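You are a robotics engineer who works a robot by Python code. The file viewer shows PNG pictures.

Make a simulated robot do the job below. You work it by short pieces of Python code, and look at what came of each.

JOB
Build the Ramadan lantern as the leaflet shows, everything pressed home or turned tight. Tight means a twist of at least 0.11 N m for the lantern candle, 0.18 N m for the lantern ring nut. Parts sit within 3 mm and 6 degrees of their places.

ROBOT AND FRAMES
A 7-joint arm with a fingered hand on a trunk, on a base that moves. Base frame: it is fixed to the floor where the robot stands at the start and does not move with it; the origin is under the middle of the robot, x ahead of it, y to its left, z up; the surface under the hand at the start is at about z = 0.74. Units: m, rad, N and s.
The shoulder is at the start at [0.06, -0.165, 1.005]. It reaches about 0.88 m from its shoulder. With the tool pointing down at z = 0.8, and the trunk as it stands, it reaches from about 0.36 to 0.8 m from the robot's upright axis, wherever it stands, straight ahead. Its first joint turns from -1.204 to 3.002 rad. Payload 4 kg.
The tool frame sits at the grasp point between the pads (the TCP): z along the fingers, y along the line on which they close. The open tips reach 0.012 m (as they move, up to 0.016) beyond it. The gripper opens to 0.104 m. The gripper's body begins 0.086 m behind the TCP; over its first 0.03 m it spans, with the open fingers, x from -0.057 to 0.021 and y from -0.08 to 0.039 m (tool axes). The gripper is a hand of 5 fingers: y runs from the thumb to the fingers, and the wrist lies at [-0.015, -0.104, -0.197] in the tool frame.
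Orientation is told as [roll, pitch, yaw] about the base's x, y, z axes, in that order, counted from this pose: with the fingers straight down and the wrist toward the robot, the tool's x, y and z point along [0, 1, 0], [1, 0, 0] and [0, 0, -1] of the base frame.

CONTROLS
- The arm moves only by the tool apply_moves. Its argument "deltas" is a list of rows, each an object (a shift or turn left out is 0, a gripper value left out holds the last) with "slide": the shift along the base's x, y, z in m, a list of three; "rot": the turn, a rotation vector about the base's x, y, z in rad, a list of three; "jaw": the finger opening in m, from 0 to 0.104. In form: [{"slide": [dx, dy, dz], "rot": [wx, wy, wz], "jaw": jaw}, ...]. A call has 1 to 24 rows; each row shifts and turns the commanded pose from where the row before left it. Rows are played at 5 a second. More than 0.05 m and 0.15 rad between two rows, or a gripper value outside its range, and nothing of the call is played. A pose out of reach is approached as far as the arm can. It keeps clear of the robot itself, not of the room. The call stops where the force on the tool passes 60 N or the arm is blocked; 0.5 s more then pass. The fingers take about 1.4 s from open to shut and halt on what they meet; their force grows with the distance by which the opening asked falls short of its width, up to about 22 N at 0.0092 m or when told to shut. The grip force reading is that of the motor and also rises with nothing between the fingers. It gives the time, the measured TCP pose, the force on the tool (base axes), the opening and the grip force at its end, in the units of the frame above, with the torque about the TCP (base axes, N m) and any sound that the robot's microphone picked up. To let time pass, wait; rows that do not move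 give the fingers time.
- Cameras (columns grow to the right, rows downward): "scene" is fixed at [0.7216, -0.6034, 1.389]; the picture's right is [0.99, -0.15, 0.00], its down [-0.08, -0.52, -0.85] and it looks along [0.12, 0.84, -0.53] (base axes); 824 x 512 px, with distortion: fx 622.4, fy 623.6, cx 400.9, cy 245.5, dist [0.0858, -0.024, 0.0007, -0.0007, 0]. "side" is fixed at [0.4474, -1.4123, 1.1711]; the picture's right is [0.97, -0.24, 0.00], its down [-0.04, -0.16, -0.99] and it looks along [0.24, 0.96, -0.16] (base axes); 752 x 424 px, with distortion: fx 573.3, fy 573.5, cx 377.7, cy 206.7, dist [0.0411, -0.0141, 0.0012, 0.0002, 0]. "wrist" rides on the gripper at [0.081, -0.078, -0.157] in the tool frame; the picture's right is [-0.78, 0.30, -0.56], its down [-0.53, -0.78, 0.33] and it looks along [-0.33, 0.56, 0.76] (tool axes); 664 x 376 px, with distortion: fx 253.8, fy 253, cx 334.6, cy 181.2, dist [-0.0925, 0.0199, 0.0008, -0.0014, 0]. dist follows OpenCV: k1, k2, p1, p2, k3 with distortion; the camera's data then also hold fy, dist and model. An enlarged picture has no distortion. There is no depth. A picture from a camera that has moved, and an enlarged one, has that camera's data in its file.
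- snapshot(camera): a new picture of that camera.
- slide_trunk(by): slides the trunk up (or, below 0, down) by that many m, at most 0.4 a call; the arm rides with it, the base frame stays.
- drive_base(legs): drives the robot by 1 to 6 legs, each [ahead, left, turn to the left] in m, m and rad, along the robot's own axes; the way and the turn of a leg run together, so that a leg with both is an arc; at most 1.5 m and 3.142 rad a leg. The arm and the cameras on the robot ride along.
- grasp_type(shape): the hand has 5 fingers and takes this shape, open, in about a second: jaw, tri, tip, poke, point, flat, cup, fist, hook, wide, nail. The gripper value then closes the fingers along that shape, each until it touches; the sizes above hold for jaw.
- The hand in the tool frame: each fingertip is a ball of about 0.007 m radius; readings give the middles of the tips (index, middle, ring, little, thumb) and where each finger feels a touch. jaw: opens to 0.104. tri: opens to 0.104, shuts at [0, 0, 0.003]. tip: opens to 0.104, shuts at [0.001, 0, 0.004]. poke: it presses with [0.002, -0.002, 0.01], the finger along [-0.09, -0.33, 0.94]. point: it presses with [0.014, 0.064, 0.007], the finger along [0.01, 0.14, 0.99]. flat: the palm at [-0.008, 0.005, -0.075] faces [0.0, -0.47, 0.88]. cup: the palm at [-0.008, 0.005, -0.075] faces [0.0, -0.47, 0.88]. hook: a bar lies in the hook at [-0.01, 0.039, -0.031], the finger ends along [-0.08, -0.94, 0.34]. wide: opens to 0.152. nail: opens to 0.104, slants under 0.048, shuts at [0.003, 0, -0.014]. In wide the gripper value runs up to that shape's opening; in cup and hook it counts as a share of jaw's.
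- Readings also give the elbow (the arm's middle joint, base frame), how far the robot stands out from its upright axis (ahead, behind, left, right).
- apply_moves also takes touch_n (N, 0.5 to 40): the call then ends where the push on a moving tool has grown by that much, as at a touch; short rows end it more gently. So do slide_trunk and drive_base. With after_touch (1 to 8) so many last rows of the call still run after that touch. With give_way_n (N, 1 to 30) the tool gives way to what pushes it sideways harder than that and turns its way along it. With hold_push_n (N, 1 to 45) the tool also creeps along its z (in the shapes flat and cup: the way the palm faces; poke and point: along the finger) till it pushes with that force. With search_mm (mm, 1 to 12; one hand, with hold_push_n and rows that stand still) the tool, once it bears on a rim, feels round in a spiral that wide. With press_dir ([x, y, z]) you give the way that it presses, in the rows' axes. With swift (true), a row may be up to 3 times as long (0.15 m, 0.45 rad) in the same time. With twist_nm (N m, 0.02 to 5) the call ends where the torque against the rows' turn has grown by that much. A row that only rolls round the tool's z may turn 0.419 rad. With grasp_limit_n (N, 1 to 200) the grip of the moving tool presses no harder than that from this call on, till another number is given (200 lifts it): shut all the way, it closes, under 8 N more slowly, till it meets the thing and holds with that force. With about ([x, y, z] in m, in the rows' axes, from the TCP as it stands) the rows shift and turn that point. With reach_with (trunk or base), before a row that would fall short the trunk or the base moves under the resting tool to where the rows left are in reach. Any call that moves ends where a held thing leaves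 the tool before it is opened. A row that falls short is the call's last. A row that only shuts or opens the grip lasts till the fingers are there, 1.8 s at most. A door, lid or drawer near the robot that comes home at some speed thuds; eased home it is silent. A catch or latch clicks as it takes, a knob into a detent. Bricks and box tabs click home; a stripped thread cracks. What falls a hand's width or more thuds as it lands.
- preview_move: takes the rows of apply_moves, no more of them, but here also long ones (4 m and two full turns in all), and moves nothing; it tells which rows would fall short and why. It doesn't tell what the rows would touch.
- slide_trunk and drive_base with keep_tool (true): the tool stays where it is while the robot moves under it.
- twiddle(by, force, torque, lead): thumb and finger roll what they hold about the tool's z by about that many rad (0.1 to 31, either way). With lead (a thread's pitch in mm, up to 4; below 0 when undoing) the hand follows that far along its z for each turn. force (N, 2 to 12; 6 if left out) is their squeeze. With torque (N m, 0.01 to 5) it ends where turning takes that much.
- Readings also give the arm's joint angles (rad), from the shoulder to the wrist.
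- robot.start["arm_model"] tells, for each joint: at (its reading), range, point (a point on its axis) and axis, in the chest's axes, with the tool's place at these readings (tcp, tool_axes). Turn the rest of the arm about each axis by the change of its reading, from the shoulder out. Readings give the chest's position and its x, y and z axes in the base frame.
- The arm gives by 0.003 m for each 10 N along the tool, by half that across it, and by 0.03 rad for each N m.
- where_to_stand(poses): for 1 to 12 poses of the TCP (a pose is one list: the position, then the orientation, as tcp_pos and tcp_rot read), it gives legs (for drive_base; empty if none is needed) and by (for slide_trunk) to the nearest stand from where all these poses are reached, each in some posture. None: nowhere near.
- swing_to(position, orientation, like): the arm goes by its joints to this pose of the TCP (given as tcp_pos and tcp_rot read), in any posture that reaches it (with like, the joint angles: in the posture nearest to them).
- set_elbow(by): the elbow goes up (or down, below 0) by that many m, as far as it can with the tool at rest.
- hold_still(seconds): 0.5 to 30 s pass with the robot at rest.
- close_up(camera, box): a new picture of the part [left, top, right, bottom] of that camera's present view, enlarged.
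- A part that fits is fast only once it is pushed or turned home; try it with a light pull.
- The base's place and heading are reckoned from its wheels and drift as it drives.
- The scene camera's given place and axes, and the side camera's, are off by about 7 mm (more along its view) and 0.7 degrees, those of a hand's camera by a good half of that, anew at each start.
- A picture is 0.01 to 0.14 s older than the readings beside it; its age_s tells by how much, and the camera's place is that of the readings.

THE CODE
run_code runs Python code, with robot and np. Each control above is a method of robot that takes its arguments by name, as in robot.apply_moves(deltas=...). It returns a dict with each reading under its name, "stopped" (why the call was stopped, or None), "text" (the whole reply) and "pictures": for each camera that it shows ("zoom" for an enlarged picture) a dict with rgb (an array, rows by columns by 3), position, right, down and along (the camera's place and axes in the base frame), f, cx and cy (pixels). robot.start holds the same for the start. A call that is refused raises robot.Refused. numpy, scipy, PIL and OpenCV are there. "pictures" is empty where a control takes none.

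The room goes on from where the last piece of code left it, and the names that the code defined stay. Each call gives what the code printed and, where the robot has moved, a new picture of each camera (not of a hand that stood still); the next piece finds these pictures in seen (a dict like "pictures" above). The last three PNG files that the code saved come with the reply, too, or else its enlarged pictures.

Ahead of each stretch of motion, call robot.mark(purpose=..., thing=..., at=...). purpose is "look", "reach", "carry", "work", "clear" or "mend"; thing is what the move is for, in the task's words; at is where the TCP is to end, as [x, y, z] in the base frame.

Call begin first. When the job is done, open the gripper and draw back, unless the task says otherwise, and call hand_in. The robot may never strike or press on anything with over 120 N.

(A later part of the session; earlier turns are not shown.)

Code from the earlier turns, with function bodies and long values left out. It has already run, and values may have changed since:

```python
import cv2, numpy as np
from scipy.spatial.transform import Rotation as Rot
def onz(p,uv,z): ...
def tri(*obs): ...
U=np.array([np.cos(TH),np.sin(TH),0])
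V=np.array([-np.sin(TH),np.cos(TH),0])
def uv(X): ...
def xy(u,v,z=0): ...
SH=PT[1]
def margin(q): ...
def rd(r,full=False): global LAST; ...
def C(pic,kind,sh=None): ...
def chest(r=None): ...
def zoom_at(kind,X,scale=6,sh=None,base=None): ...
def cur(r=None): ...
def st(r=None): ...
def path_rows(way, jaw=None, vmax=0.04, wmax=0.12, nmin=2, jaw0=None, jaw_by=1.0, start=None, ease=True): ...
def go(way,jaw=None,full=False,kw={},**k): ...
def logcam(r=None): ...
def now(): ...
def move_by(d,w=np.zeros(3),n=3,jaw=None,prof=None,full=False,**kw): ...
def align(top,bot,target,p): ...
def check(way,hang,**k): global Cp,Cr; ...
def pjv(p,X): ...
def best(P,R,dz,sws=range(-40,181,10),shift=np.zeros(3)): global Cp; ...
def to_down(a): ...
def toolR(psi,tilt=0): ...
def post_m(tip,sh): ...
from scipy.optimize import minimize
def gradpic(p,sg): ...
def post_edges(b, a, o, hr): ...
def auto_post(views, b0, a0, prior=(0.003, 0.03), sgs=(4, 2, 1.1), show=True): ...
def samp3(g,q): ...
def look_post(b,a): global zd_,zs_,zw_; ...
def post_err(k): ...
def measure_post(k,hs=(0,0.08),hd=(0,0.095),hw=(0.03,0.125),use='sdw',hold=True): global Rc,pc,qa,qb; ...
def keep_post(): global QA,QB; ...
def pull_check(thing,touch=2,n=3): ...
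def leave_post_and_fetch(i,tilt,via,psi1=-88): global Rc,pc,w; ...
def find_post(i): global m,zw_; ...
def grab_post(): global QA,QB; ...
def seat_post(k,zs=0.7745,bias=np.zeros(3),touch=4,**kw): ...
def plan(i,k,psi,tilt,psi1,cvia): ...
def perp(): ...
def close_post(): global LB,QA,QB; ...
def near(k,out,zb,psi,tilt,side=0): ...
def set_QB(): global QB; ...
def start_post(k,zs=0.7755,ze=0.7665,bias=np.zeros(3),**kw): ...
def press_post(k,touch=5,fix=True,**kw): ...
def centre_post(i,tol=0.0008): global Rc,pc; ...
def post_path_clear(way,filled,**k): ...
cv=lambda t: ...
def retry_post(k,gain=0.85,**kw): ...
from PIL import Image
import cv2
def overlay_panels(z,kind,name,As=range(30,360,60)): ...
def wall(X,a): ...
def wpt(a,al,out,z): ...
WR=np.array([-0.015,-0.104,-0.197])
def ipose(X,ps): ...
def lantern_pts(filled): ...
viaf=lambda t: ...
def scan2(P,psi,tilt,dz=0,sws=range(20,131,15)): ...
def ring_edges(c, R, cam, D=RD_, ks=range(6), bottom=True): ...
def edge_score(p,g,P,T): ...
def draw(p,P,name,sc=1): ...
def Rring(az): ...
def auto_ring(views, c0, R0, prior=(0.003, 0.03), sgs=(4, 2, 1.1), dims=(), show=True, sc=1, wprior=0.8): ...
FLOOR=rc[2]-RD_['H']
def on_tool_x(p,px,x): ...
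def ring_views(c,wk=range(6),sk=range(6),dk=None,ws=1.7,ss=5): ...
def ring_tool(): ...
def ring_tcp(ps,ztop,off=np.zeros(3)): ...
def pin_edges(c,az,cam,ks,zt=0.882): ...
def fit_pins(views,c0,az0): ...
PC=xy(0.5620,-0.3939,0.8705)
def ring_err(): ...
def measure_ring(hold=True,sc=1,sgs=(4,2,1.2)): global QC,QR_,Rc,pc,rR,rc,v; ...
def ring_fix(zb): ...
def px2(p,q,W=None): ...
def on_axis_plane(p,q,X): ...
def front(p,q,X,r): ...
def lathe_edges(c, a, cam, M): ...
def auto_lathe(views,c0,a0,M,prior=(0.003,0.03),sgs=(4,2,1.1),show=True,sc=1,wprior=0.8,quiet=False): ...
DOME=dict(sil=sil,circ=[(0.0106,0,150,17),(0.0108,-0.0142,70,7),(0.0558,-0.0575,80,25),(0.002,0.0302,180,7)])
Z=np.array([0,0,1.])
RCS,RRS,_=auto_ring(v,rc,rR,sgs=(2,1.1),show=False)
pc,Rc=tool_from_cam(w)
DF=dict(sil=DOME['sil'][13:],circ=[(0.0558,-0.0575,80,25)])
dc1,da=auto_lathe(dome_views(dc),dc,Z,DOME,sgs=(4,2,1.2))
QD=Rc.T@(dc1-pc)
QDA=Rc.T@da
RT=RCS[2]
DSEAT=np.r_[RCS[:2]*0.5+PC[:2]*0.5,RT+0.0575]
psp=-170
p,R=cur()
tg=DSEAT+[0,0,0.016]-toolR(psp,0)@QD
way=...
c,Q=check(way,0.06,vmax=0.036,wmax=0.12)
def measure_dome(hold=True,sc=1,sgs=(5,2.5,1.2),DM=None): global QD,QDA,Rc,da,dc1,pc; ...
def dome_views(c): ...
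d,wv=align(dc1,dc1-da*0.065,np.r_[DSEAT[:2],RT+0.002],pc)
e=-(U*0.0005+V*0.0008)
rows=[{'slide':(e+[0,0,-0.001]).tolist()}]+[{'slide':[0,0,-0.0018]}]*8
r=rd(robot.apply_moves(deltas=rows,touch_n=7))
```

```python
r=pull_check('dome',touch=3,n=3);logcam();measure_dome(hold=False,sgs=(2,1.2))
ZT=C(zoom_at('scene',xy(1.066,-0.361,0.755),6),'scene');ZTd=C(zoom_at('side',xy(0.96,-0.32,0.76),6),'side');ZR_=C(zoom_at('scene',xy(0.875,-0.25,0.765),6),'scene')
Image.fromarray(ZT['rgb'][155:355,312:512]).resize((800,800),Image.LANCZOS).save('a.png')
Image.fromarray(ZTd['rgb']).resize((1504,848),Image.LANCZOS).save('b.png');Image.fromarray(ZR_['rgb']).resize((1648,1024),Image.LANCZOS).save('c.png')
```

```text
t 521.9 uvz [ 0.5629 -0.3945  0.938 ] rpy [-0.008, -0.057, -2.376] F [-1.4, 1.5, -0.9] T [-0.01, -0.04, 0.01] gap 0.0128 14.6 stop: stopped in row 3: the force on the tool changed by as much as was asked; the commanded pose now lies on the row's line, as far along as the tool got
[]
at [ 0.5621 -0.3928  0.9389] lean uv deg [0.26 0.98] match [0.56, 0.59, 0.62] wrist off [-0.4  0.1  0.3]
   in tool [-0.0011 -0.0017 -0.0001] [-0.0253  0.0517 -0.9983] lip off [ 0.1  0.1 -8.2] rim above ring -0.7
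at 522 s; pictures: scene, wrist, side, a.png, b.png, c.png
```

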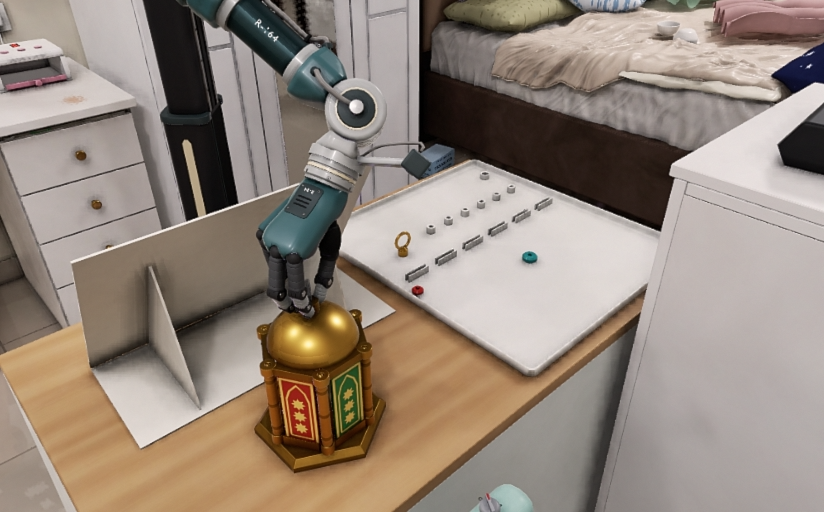

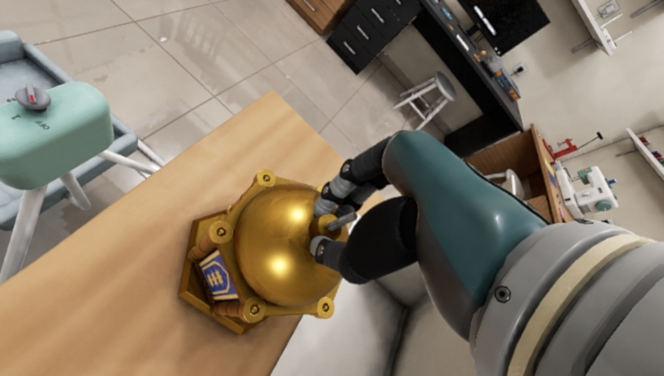

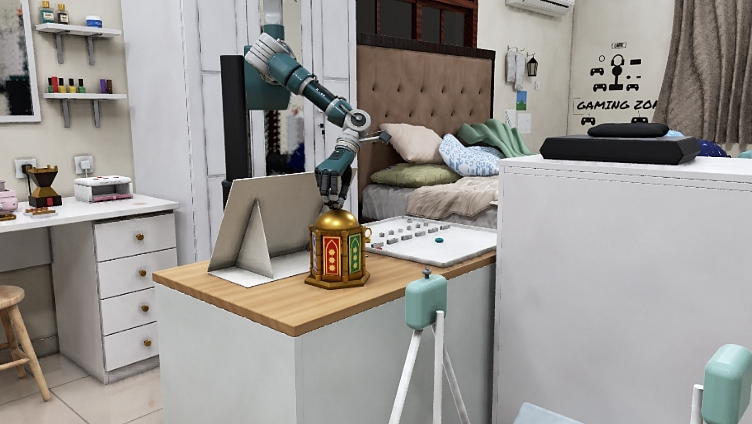

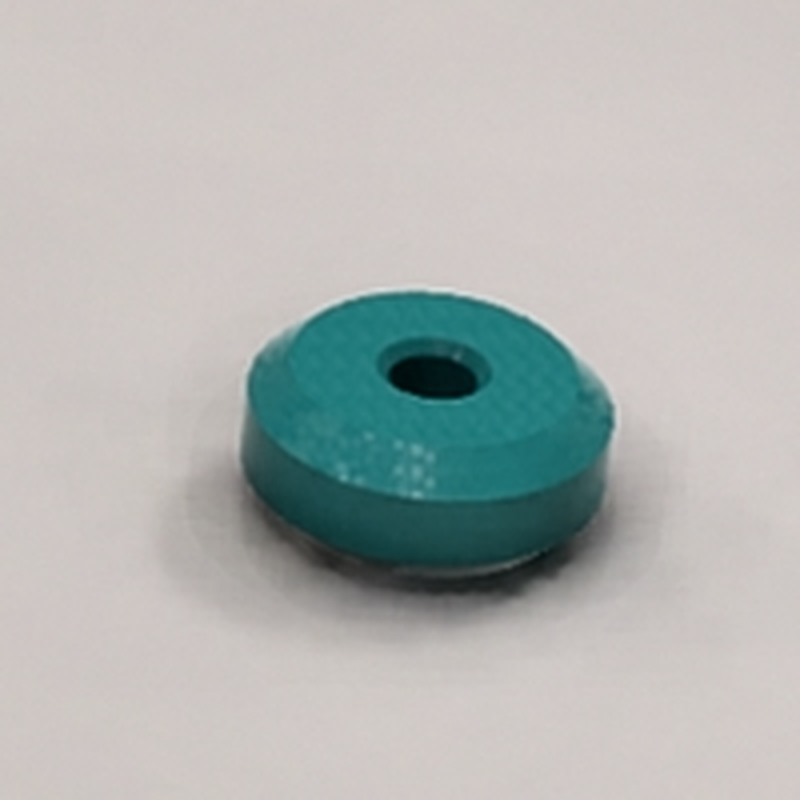

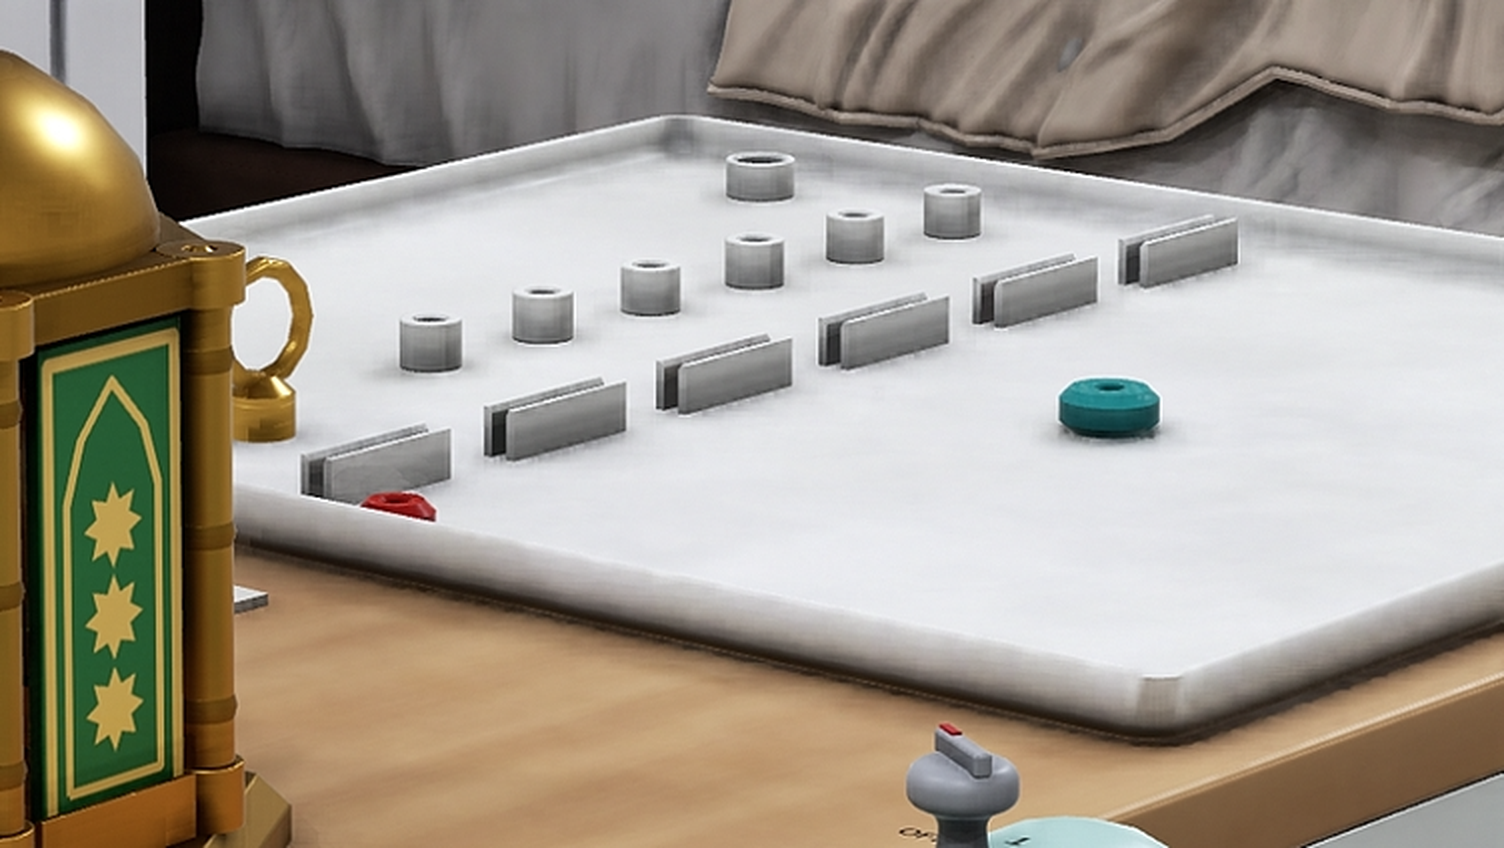

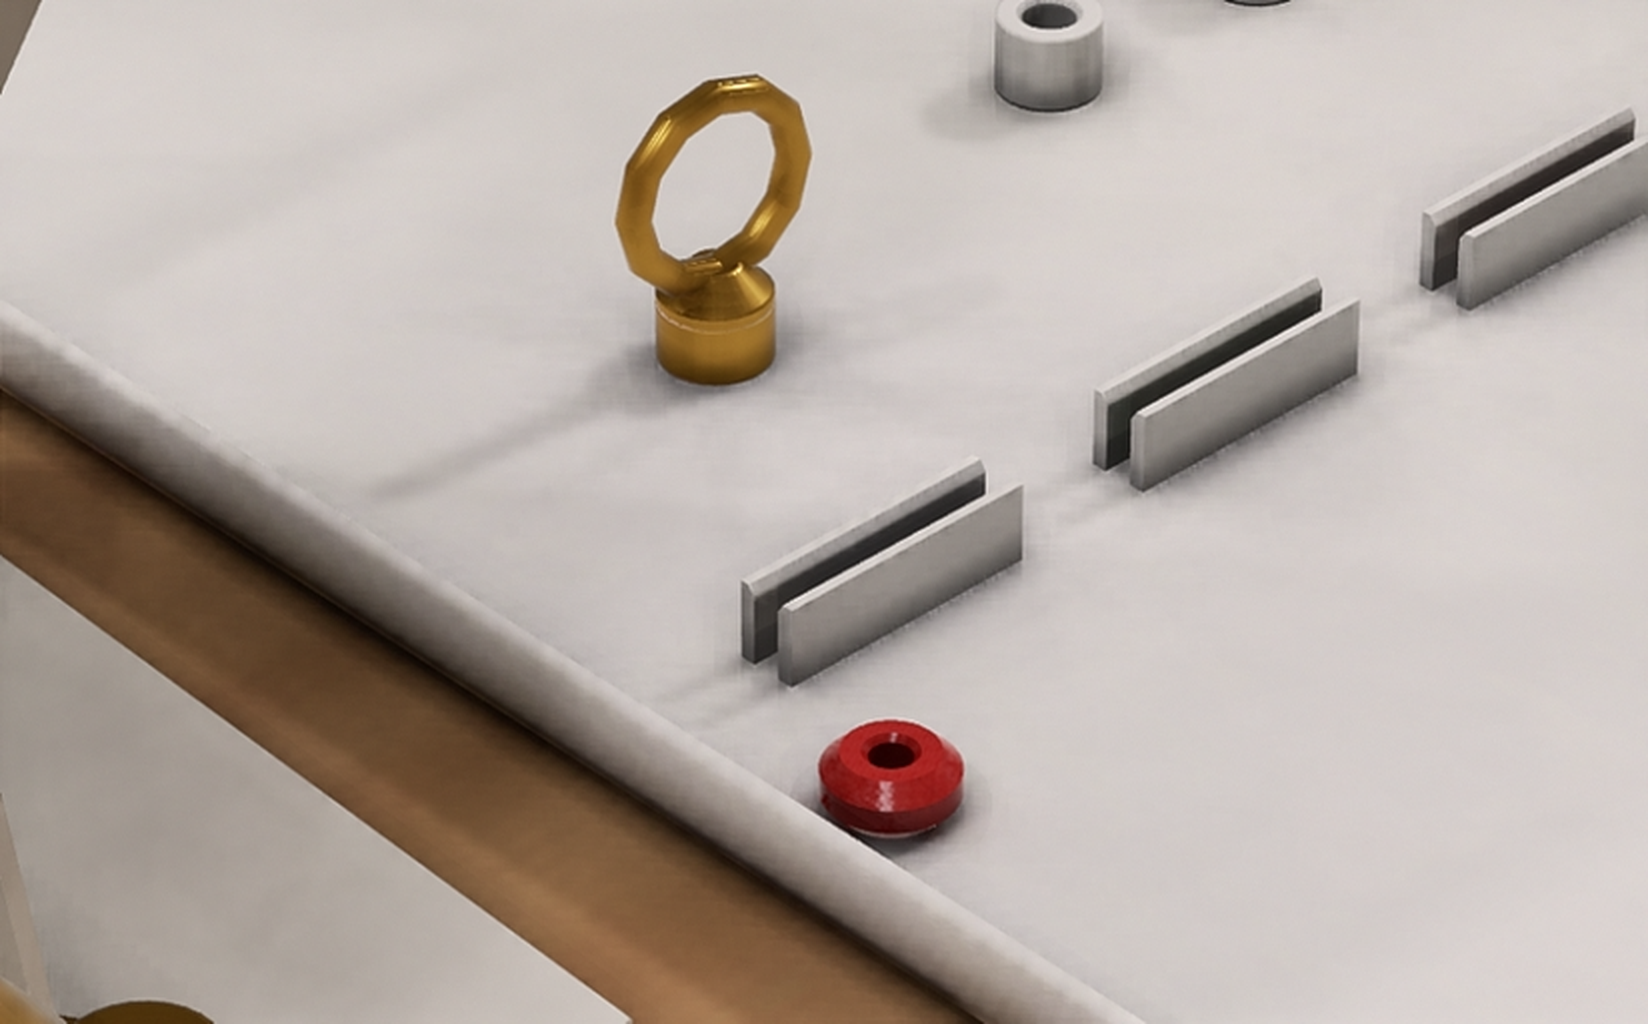

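```python
tt,e=tri((ZT,np.array([312+434/4-0.375,155+368/4-0.375])),(ZTd,px2(ZTd,(1110,386))));print('teal',uv(tt),e)
rr,e=tri((ZR_,px2(ZR_,(891,750))),(ZTd,px2(ZTd,(396,498))));print('red',uv(rr),e)
def bead_model(R,rt,H,ch,rh=0.0033,side=False):
    return dict(sil=[(R,z,1,0) for z in np.linspace(-H+ch+0.0005,-ch-0.0005,3)],circ=([] if side else [(rh+0.001,0,180,13)])+[(rt,0,180,25),(R,-ch,110,17),(R,-H+ch,80,13)],dims=(R,rt,H,ch))
def fit_bead(views,c0,dims):
    x=np.r_[0,0,0,np.array(dims)*1e3]
    for sg in(2.5,1.2):
        G=[gradpic(p,sg) for p in views]
        f=lambda x:-sum(edge_score(p,g,*lathe_edges(c0+x[:3]*1e-3,Z,p['position'],bead_model(*(x[3:]*1e-3)))).sum() for p,g in zip(views,G))+0.3*np.sum((x[3:]-np.array(dims)*1e3)**2)
        x=minimize(f,x,method='L-BFGS-B',options=dict(eps=0.03,maxiter=60)).x
    print(uv(c0+x[:3]*1e-3),x[3:].round(2));return c0+x[:3]*1e-3,x[3:]*1e-3
def crop_draw(p,P,X,h=70,sc=4):
    im=cv2.resize(p['rgb'],None,fx=sc,fy=sc,interpolation=cv2.INTER_CUBIC)
    for q in (pjv(p,P)+0.5)*sc-0.5:
        if abs(q).max()<8000: cv2.circle(im,(int(round(q[0]*16)),int(round(q[1]*16))),22,(255,255,0),-1,cv2.LINE_AA,4)
    c=((pjv(p,X[None])[0])*sc).astype(int);im=np.pad(im,((h*sc,)*2,(h*sc,)*2,(0,0)));c=np.clip(c,0,[im.shape[1]-2*h*sc,im.shape[0]-2*h*sc]);return im[c[1]:c[1]+2*h*sc,c[0]:c[0]+2*h*sc]
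TC,TD=fit_bead([ZT,ZTd],tt,(0.0137,0.0107,0.012,0.003));RC_,RDm=fit_bead([ZR_],rr,(0.0098,0.0068,0.010,0.003))
TEAL=bead_model(*TD);RED=bead_model(*RDm)
Image.fromarray(np.hstack([crop_draw(p,lathe_edges(c,Z,p['position'],M)[0],c-[0,0,0.005],60) for p,c,M in((ZT,TC,TEAL),(ZTd,TC,TEAL),(ZR_,RC_,RED),(ZTd,RC_,RED))])).save('a.png')
for n,q,z in(('holder near left',(792,686),0.7464),('holder near right',(1022,560),0.7464),('holder far left',(755,662),0.7464),('holder top',(790,604),0.759),('rim top inner',(860,838),0.756),('rim top inner2',(600,670),0.756),('nut foot',(716,355),0.7464)): print(n,uv(onz(ZR_,px2(ZR_,q),z)))
print('rim z',on_axis_plane(ZTd,px2(ZTd,(400,514)),xy(0.825,-0.312,0)))
```

```text
teal [ 1.0659 -0.3619  0.7588] [0.0001, 0.0001]
red [ 0.8478 -0.2891  0.7566] [0.0001, 0.0001]
[ 1.0659 -0.3618  0.7585] [13.9  10.99 13.95  2.89]
[ 0.8477 -0.2891  0.7566] [10.29  7.47 10.08  3.08]
holder near left [ 0.8586 -0.2574  0.7464]
holder near right [ 0.9062 -0.2584  0.7464]
holder far left [ 0.859  -0.2492  0.7464]
holder top [ 0.8606 -0.2551  0.759 ]
rim top inner [ 0.8304 -0.3002  0.756 ]
rim top inner2 [ 0.8321 -0.2445  0.756 ]
nut foot [ 0.9127 -0.1847  0.7464]
rim z (-0.0014, 0.7602)
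at 522 s; pictures: a.png
```

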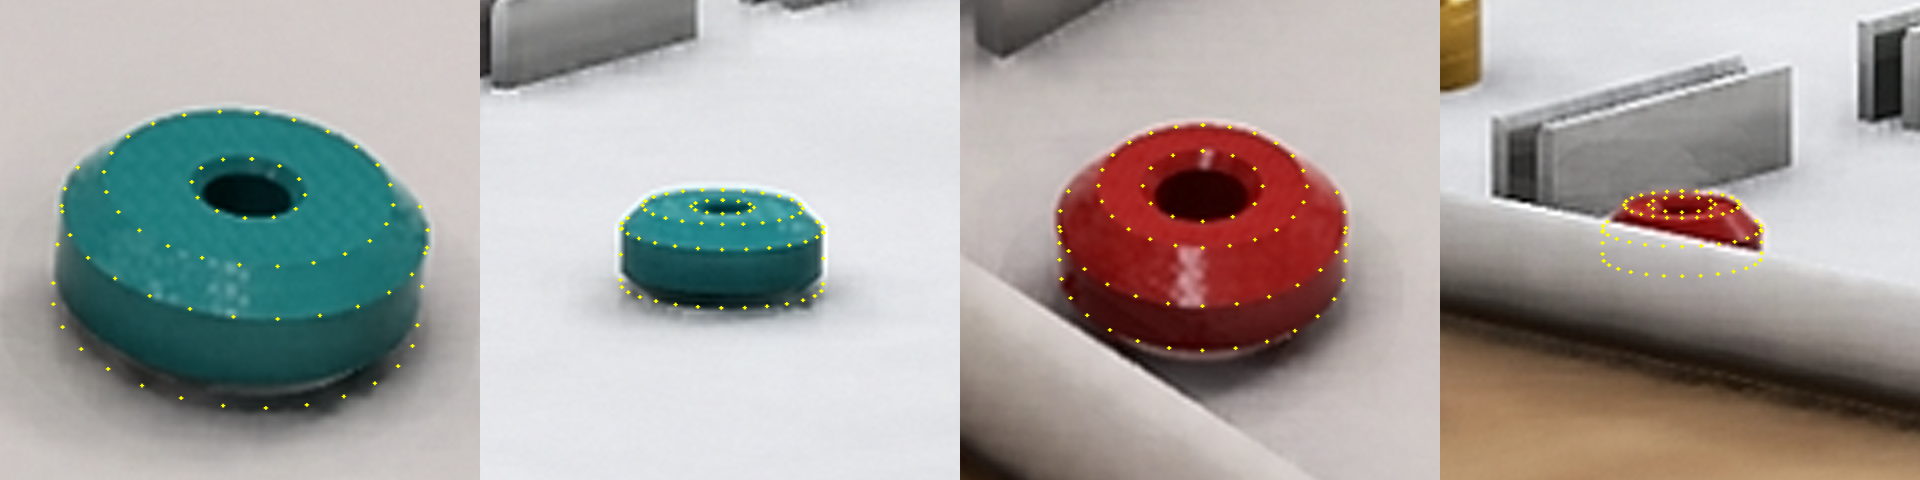

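```python
TD[2]=0.012;TEAL=bead_model(*TD);ROLL=-1.5;Cp0,Cr=chest();Cp=Cp0.copy()
def scan3(P,psi,tilt,dz=0,sws=range(0,131,15)):
    R=toolR(psi,tilt);o=[x for x in best(P,R,dz,sws) if x[3]>0.03 and x[4][5]<0.3];d=np.linalg.norm(P+R@WR-(Cp0+[0,0,dz]+Cr@SH))
    return 'd%.3f '%d+' '.join('%d:%.0f%s(%.2f)'%(x[2],x[0]*1e3,x[1][0],x[3]) for x in o)
for ps_ in(-95,-110,-125): print('teal',ps_,scan3(np.r_[TC[:2],0.738],ps_,0))
for dz in(-0.02,-0.05,-0.08):
    for ps_ in(-255,-262,-268): print('red',dz,ps_,scan3(np.r_[RC_[:2],0.738],ps_,0,dz))
for dz in(0,-0.05):
    for ps_ in(-165,-185,-205): print('rod',dz,ps_,scan3(np.r_[PC[:2],0.97],ps_,0,dz))
```

```text
teal -95 d0.605 45:147f(0.25) 60:127f(0.55) 75:109f(0.86) 90:98f(0.92) 105:96f(0.92) 120:101f(0.92)
teal -110 d0.619 45:168f(0.24) 60:147e(0.53) 75:126e(0.81) 90:113e(0.81) 105:109e(0.81) 120:115e(0.81)
teal -125 d0.638 45:183e(0.25) 60:164e(0.53) 75:148e(0.62) 90:137e(0.62) 105:133e(0.62) 120:136e(0.62)
red -0.02 -255 d0.650 
red -0.02 -262 d0.652 60:12f(0.05) 75:5f(0.08) 90:-1f(0.08) 105:-4f(0.08) 120:-5f(0.05)
red -0.02 -268 d0.653 45:14f(0.07) 60:7f(0.11) 75:-0f(0.13) 90:-6f(0.14) 105:-10f(0.14) 120:-11f(0.12)
red -0.05 -255 d0.633 45:22f(0.04) 60:9f(0.09) 75:-4f(0.12) 90:-16f(0.13) 105:-21f(0.12) 120:-18f(0.08)
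red -0.05 -262 d0.635 45:17f(0.10) 60:4f(0.15) 75:-9f(0.19) 90:-21f(0.20) 105:-28f(0.19) 120:-25f(0.16)
red -0.05 -268 d0.636 30:25f(0.08) 45:13f(0.15) 60:1f(0.21) 75:-12f(0.25) 90:-24f(0.27) 105:-34f(0.26) 120:-31f(0.18)
red -0.08 -255 d0.617 45:20f(0.10) 60:3f(0.16) 75:-14f(0.20) 90:-30f(0.21) 105:-36f(0.17) 120:-32f(0.06)
red -0.08 -262 d0.620 30:30f(0.07) 45:16f(0.16) 60:0f(0.22) 75:-16f(0.26) 90:-32f(0.28) 105:-43f(0.19) 120:-38f(0.08)
red -0.08 -268 d0.621 30:26f(0.09) 45:13f(0.21) 60:-1f(0.28) 75:-16f(0.33) 90:-32f(0.32) 105:-43f(0.21) 120:-43f(0.11)
rod 0 -165 d0.534 0:111h(0.03) 0:111h(0.28) 15:111h(0.46) 30:111h(0.67) 45:111h(0.80) 60:111h(0.76) 75:111h(0.18) 90:111h(0.42) 105:111h(0.40) 120:111h(0.33)
rod 0 -185 d0.566 0:125h(0.15) 15:125h(0.27) 30:125h(0.39) 45:125h(0.51) 60:125h(0.59) 75:125h(0.46) 90:125h(0.33) 105:125h(0.24) 120:113f(0.17)
rod 0 -205 d0.602 15:140h(0.04) 30:140h(0.06) 60:140h(0.45) 75:140h(0.33) 90:140h(0.22) 105:138f(0.13) 120:120f(0.06)
rod -0.05 -165 d0.521 0:111h(0.16) 0:111h(0.32) 15:111h(0.12) 15:111h(0.45) 30:111h(0.11) 30:111h(0.58) 45:111h(0.70) 60:111h(0.72) 75:111h(0.56) 90:111h(0.19) 90:111h(0.27) 105:111h(0.32) 105:111h(0.14) 120:99f(0.24) 120:99f(0.12)
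rod -0.05 -185 d0.554 0:125h(0.05) 0:125h(0.32) 15:125h(0.47) 30:125h(0.60) 45:125h(0.70) 60:125h(0.54) 75:125h(0.39) 90:125h(0.26) 105:119f(0.15) 120:96f(0.07)
rod -0.05 -205 d0.591 0:140h(0.18) 15:140h(0.28) 30:140h(0.37) 45:140h(0.42) 60:140h(0.34) 75:140h(0.26) 90:140h(0.14) 105:123f(0.04)
at 522 s; pictures: none, as the robot has not moved
```

```python
p,R=cur();robot.mark(purpose='clear',thing='dome',at=(p+[0,0,0.05]).tolist())
ROLL=-1.8;NB=np.array([0.0028,-0.0012,-0.0146]);pst=-115
hov=np.r_[TC[:2],0.778]-toolR(pst,0)@NB*[1,1,0]
way=[(p+[0,0,0.025],-170,0),(p+[0,0,0.052]+U*0.006,-169,0),(xy(0.70,-0.39,0.985),-155,0),(xy(0.92,-0.375,0.885),-130,0),(hov,pst,0)]
c,Q=check(way,0.01,vmax=0.045,wmax=0.13);assert c>0.03 and min(margin(q) for q in Q)>0.1
rows,poses=path_rows(way,vmax=0.045,wmax=0.13);print([uv(P).round(3).tolist() for P,R in poses[:5]])
rd(robot.apply_moves(deltas=[{'jaw':0.04}]))
robot.mark(purpose='reach',thing='teal bead',at=(hov-[0,0,0.04]).tolist())
r=rd(robot.apply_moves(deltas=rows));st();logcam()
r=rd(robot.grasp_type(shape='nail'))
v=[(C(zoom_at('scene',DSEAT-[0,0,0.02],4),'scene'),0),(C(zoom_at('side',DSEAT-[0,0,0.02],6),'side'),0)]
DC,DA=auto_lathe(v,dc1,Z,DOME,sgs=(2.5,1.2))
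```

```text
rows 15 min clear 0.063 at row 6 min margin 0.38 err 0.0000 max dq 0.13 end sw 110 [ 0.7   0.57 -1.04  1.    0.26 -1.29  1.83]
[[0.563, -0.395, 0.96], [0.582, -0.394, 0.99], [0.627, -0.393, 0.988], [0.671, -0.391, 0.987], [0.716, -0.389, 0.983]]
t 523.6 uvz [ 0.5608 -0.3954  0.9382] rpy [-0.01, -0.057, -2.376] F [0.5, -0.5, 0.2] T [0.0, 0.04, 0.01] gap 0.04 0.0 stop: None
t 527.7 uvz [ 1.0591 -0.3626  0.7795] rpy [0.003, -0.025, -1.41] F [0.0, -0.1, 0.2] T [-0.01, 0.02, -0.04] gap 0.04 0.1 stop: None
   psi -115.0 sw 113 q [ 0.674  0.588 -1.002  1.035  0.244 -1.295  1.819] elbow [ 0.8288 -0.1158  1.0983] chest z 1.3224 leaflet el 0.103
t 528.6 uvz [ 1.0591 -0.3627  0.7796] rpy [0.003, -0.025, -1.41] F [0.6, 0.3, -0.5] T [-0.01, 0.0, -0.04] gap 0.0987 0.0 stop: None
at [ 0.5628 -0.3929  0.938 ] lean uv deg [-0.23 -0.1 ] match [0.61, 0.64] wrist off [-0. -0. -0.]
at 529 s; pictures: scene, wrist, side, a.png, b.png
```

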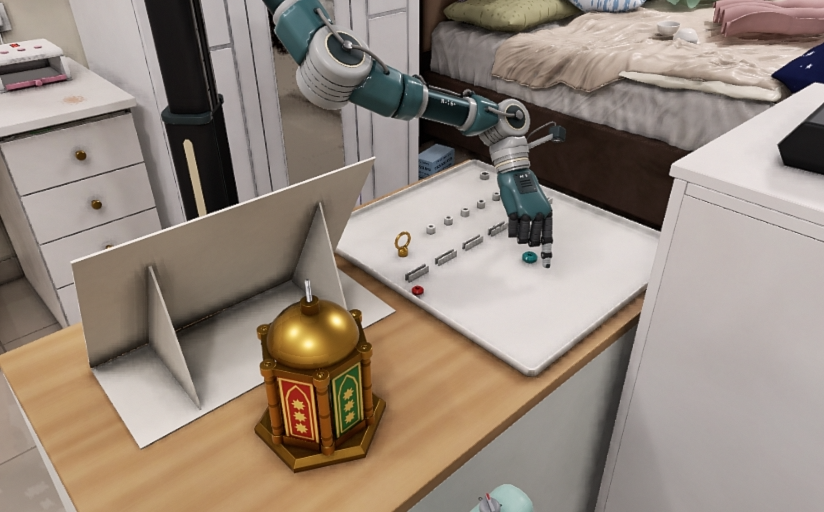

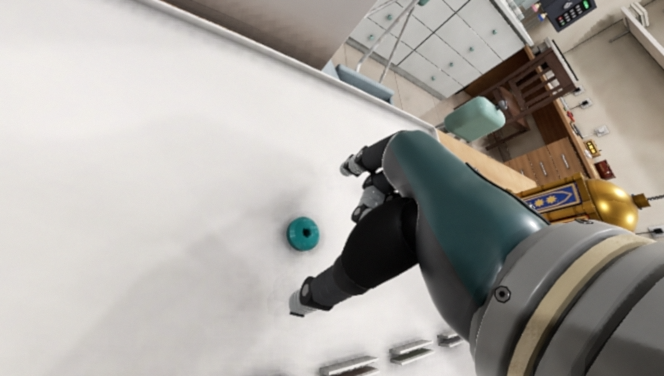

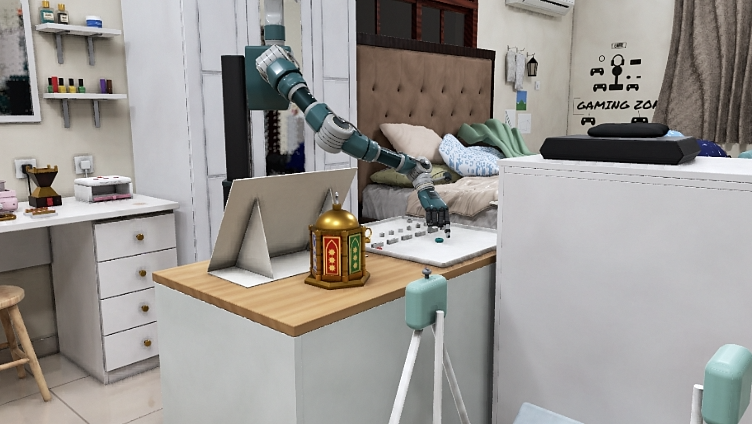

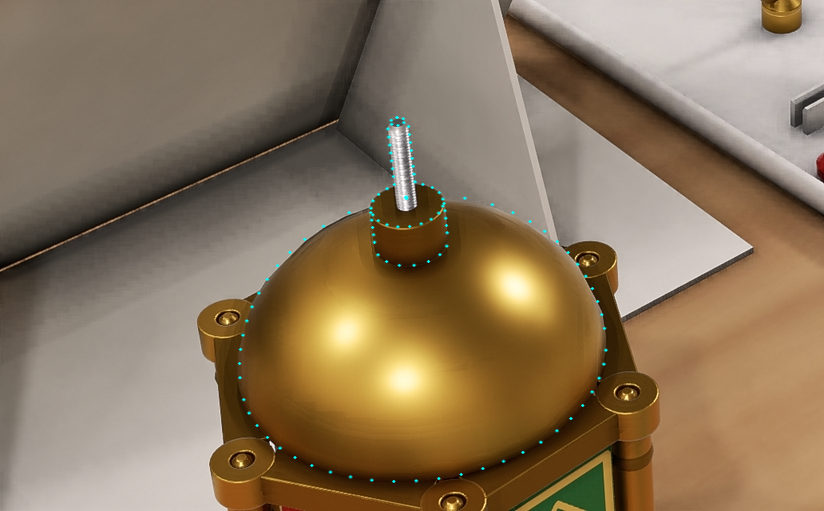

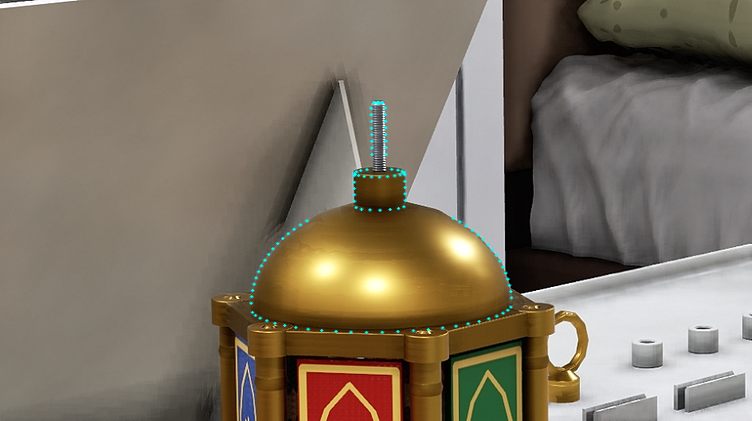

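```python
RODM=dict(sil=DOME['sil'][:13],circ=[(0.0106,0,180,21),(0.002,0.0302,180,9),(0.0108,-0.0142,70,7)])
v=[(C(zoom_at('scene',DC+[0,0,0.01],6),'scene'),0),(C(zoom_at('side',DC+[0,0,0.01],6),'side'),0)]
DC,DA=auto_lathe(v,DC,Z,RODM,sgs=(2,1.0),prior=(0.002,0.01),show=False);RTIP=DC+DA*0.0302;print('rod tip',uv(RTIP))
im1=np.hstack([crop_draw(p,lathe_edges(DC,DA,p['position'],RODM)[0],DC+[0,0,0.01],130,3) for p,_ in v]);Image.fromarray(im1).save('b.png')
def find_bead(c0,M,prior=0.0015,sgs=(8,4,1.5)):
    global pc,Rc
    pc,Rc=now();W_=C(zoom_at('wrist',c0-[0,0,0.004],5),'wrist')
    c_,a_=auto_lathe([(W_,0)],c0,Z,M,prior=(prior,0.003),sgs=sgs);m=Rc.T@(c_-pc);print('bead top in tool',m,'by pose',Rc.T@(c0-pc));return c_,m
pc,Rc=now();Rg=toolR(pst,0);tg=np.r_[TC[:2],FLOOR+0.008+0.007]-Rg@NB;d=tg-pc;wv=Rot.from_matrix(Rg@Rc.T).as_rotvec();print(uv(d),np.degrees(wv))
rows=[{'jaw':0.039}]+[{'slide':(d*a).tolist(),'rot':(wv*a).tolist()} for a in(0.4,0.42,0.18)]
r=rd(robot.apply_moves(deltas=rows));logcam();print(r['fingertips'])
c_,m=find_bead(TC,TEAL)
```

```text
at [ 0.5625 -0.3936  0.9383] lean uv deg [-0.4  -0.39] match [0.65, 0.64] wrist off [-0. -0. -0.]
rod tip [ 0.5622 -0.3938  0.9685]
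[ 0.0041  0.0018 -0.0324] [-0.3872 -0.0617  0.0296]
t 530.9 uvz [ 1.0623 -0.3625  0.7466] rpy [-0.001, -0.03, -1.41] F [0.2, 0.3, 0.3] T [0.01, 0.02, 0.01] gap 0.0405 0.1 stop: None
[[0.0019, 0.0265, -0.0137], [-0.0094, -0.0038, -0.0475], [-0.0246, -0.0075, -0.0553], [-0.0363, -0.0079, -0.0619], [0.0009, -0.027, -0.0155]]
at [ 1.0656 -0.3622  0.7583] lean uv deg [0.   0.01] match [0.67] wrist off [-0. -0. -0.]
bead top in tool [ 0.0037 -0.0011 -0.0113] by pose [ 0.0039 -0.0017 -0.0116]
at 531 s; pictures: scene, wrist, side, b.png, a.png
```

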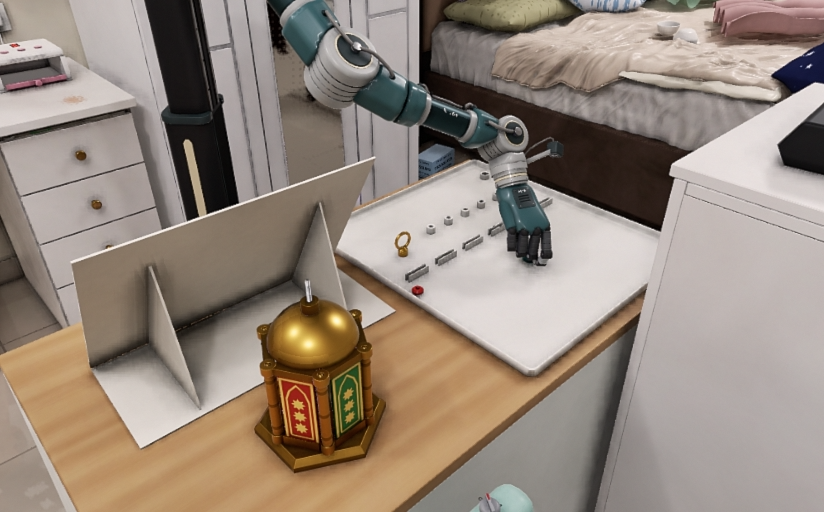

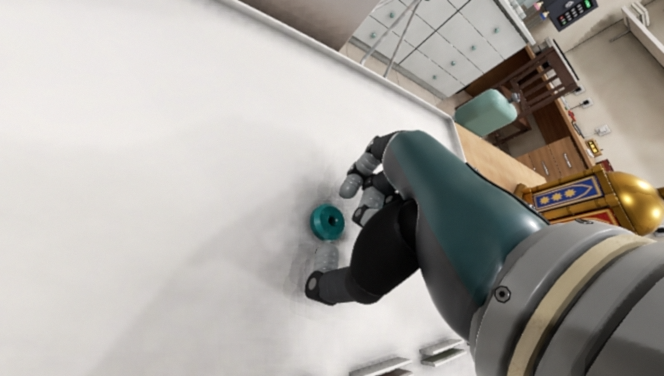

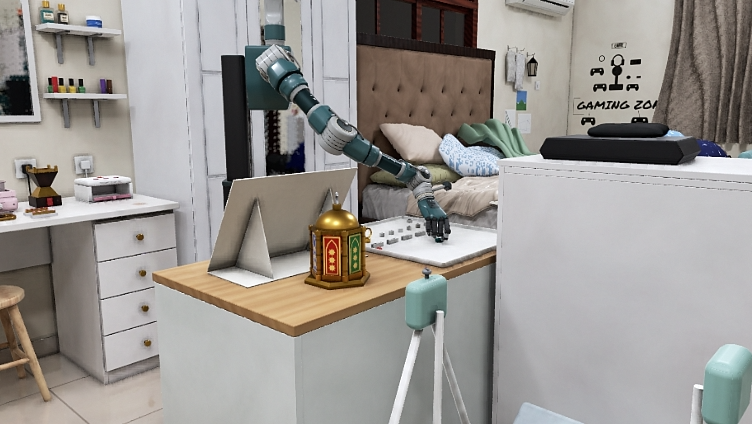

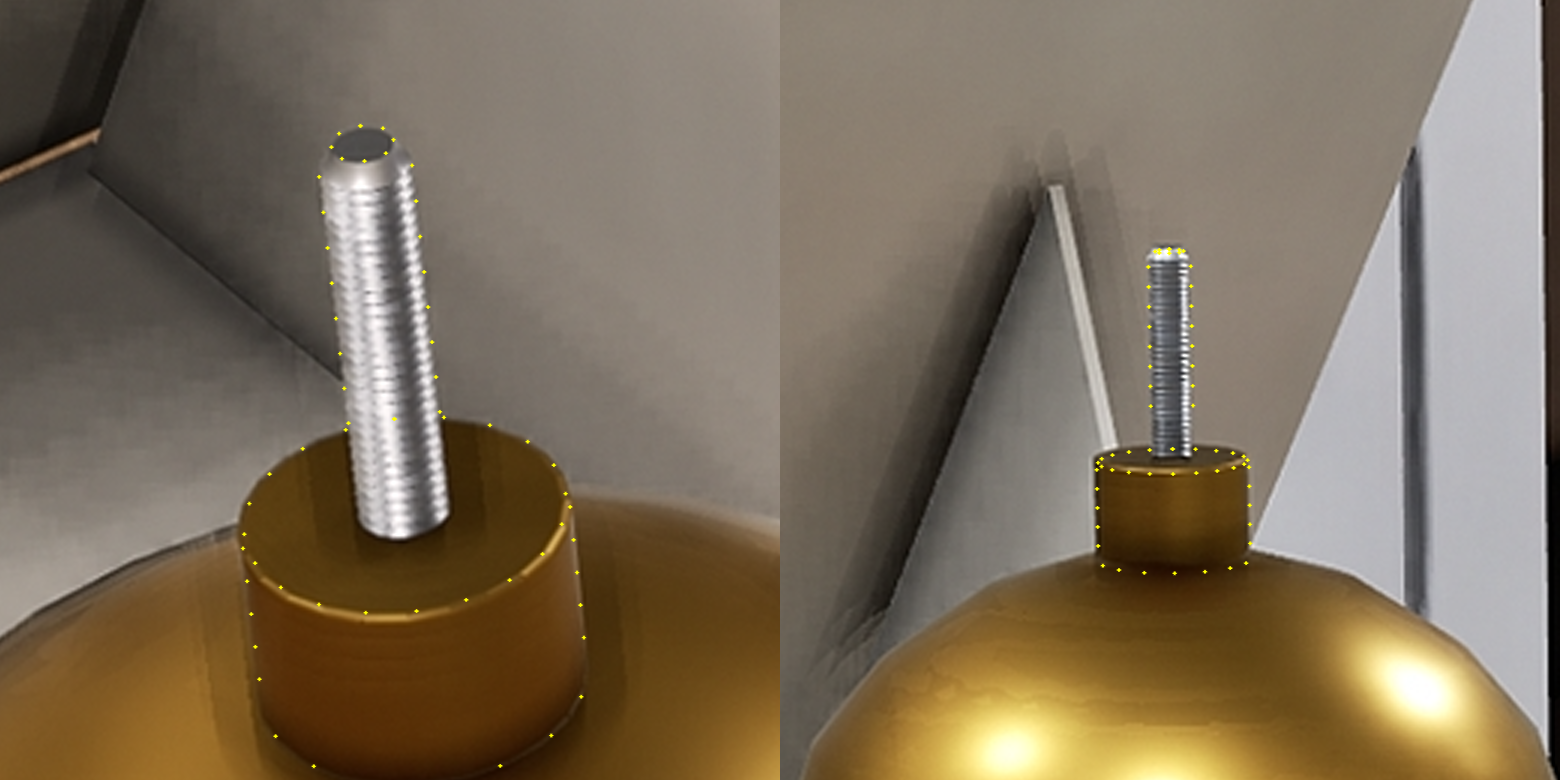

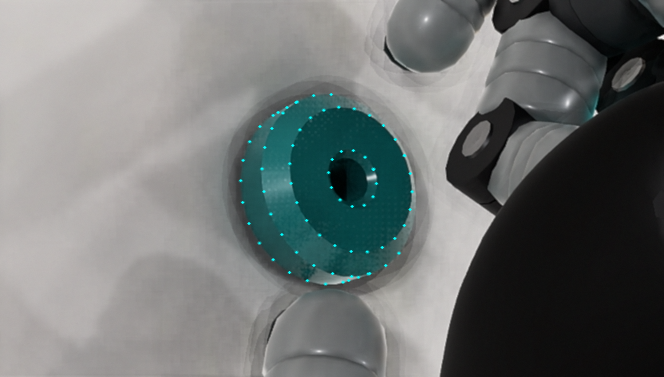

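```python
def land(m,x0=0.0022,y0=-0.0007,floor=0.7464):
    global pc,Rc
    d=Rc@np.array([m[0]-x0,m[1]-y0,0]);d[2]=0;h=pc[2]+0.0068-floor;print(uv(d),h)
    rows=[{'slide':(d+[0,0,-max(h-0.004,0)*0.6]).tolist()},{'slide':[0,0,-max(h-0.004,0)*0.4]}]+[{'slide':[0,0,-0.0013]}]*7
    r=rd(robot.apply_moves(deltas=rows,touch_n=2));logcam();print(r['fingertips'][0],r['fingertips'][4],r.get('touch'))
land(m);c_,m=find_bead(c_,TEAL)
```

```text
[ 0.0016 -0.0003  0.    ] 0.007444153224713368
t 532.8 uvz [ 1.0667 -0.36    0.7381] rpy [-0.001, -0.03, -1.41] F [0.1, -0.3, 0.2] T [0.02, 0.0, -0.02] gap 0.0405 0.1 stop: stopped in row 7: the force on the tool changed by as much as was asked; the commanded pose now lies on the row's line, as far along as the tool got
[0.0019, 0.0265, -0.0137] [0.0009, -0.027, -0.0155] [None, None, None, None, [-0.0014, -0.0284, -0.0066]]
at [ 1.066  -0.3624  0.7581] lean uv deg [ 0.01 -0.03] match [0.63] wrist off [-0. -0. -0.]
bead top in tool [-0.0007  0.002  -0.018 ] by pose [-0.0012  0.0019 -0.0182]
at 533 s; pictures: scene, wrist, side, a.png
```

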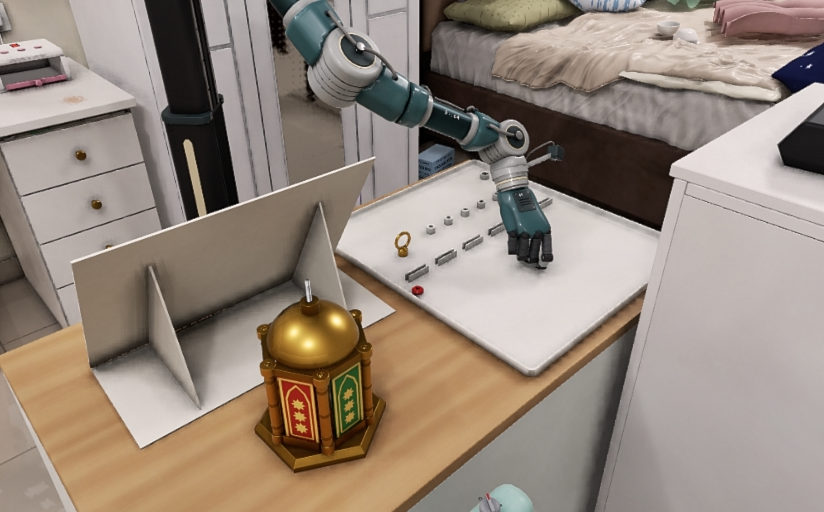

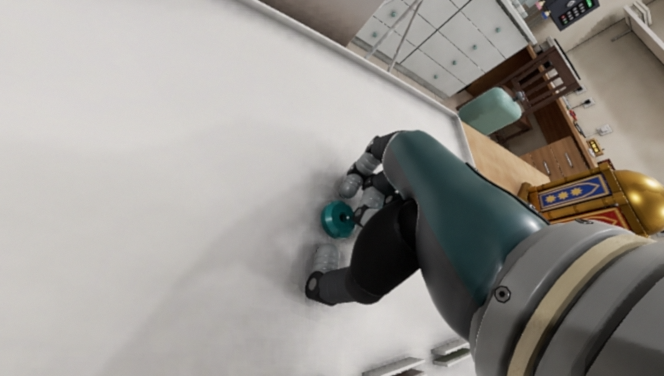

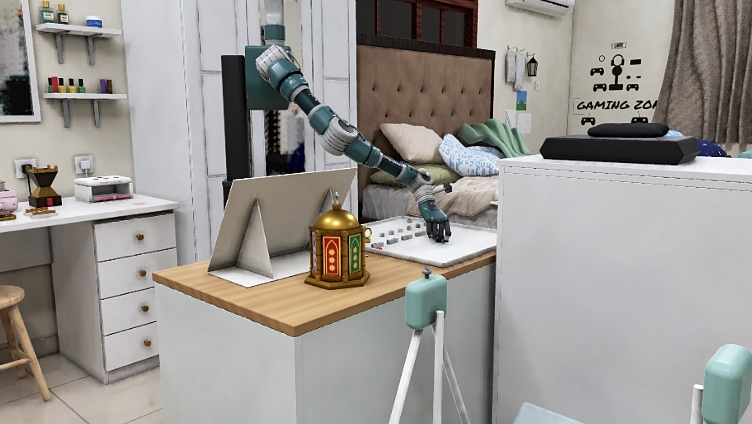

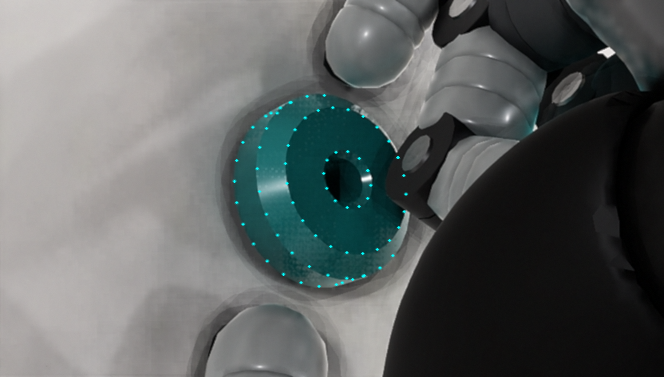

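```python
def nudge(m,x0=0.0022,y0=-0.0007,gain=0.8,jaw=None,up=0.0003):
    d=Rc@np.array([m[0]-x0,m[1]-y0,0])*gain;d[2]=up;print(uv(d))
    row={'slide':d.tolist()}
    if jaw: row['jaw']=jaw
    r=rd(robot.apply_moves(deltas=[row]));logcam();print(r['fingertips'][0],r['fingertips'][4],r.get('touch'))
nudge(m,jaw=0.035);c_,m=find_bead(c_,TEAL)
```

```text
[-0.003  -0.0009  0.0003]
t 533.5 uvz [ 1.0635 -0.3628  0.7379] rpy [-0.001, -0.03, -1.41] F [-0.4, 0.8, 0.1] T [-0.01, -0.02, -0.02] gap 0.0323 0.1 stop: None
[0.0025, 0.0194, -0.0156] [0.0019, -0.0193, -0.0159] [[0.0027, 0.0124, -0.0159], None, None, None, [0.0016, -0.0135, -0.0157]]
at [ 1.0655 -0.364   0.7583] lean uv deg [ 0.01 -0.03] match [0.62] wrist off [-0. -0. -0.]
bead top in tool [ 0.0026 -0.0003 -0.0195] by pose [ 0.0024 -0.0019 -0.0193]
at 533 s; pictures: scene, wrist, side, a.png
```

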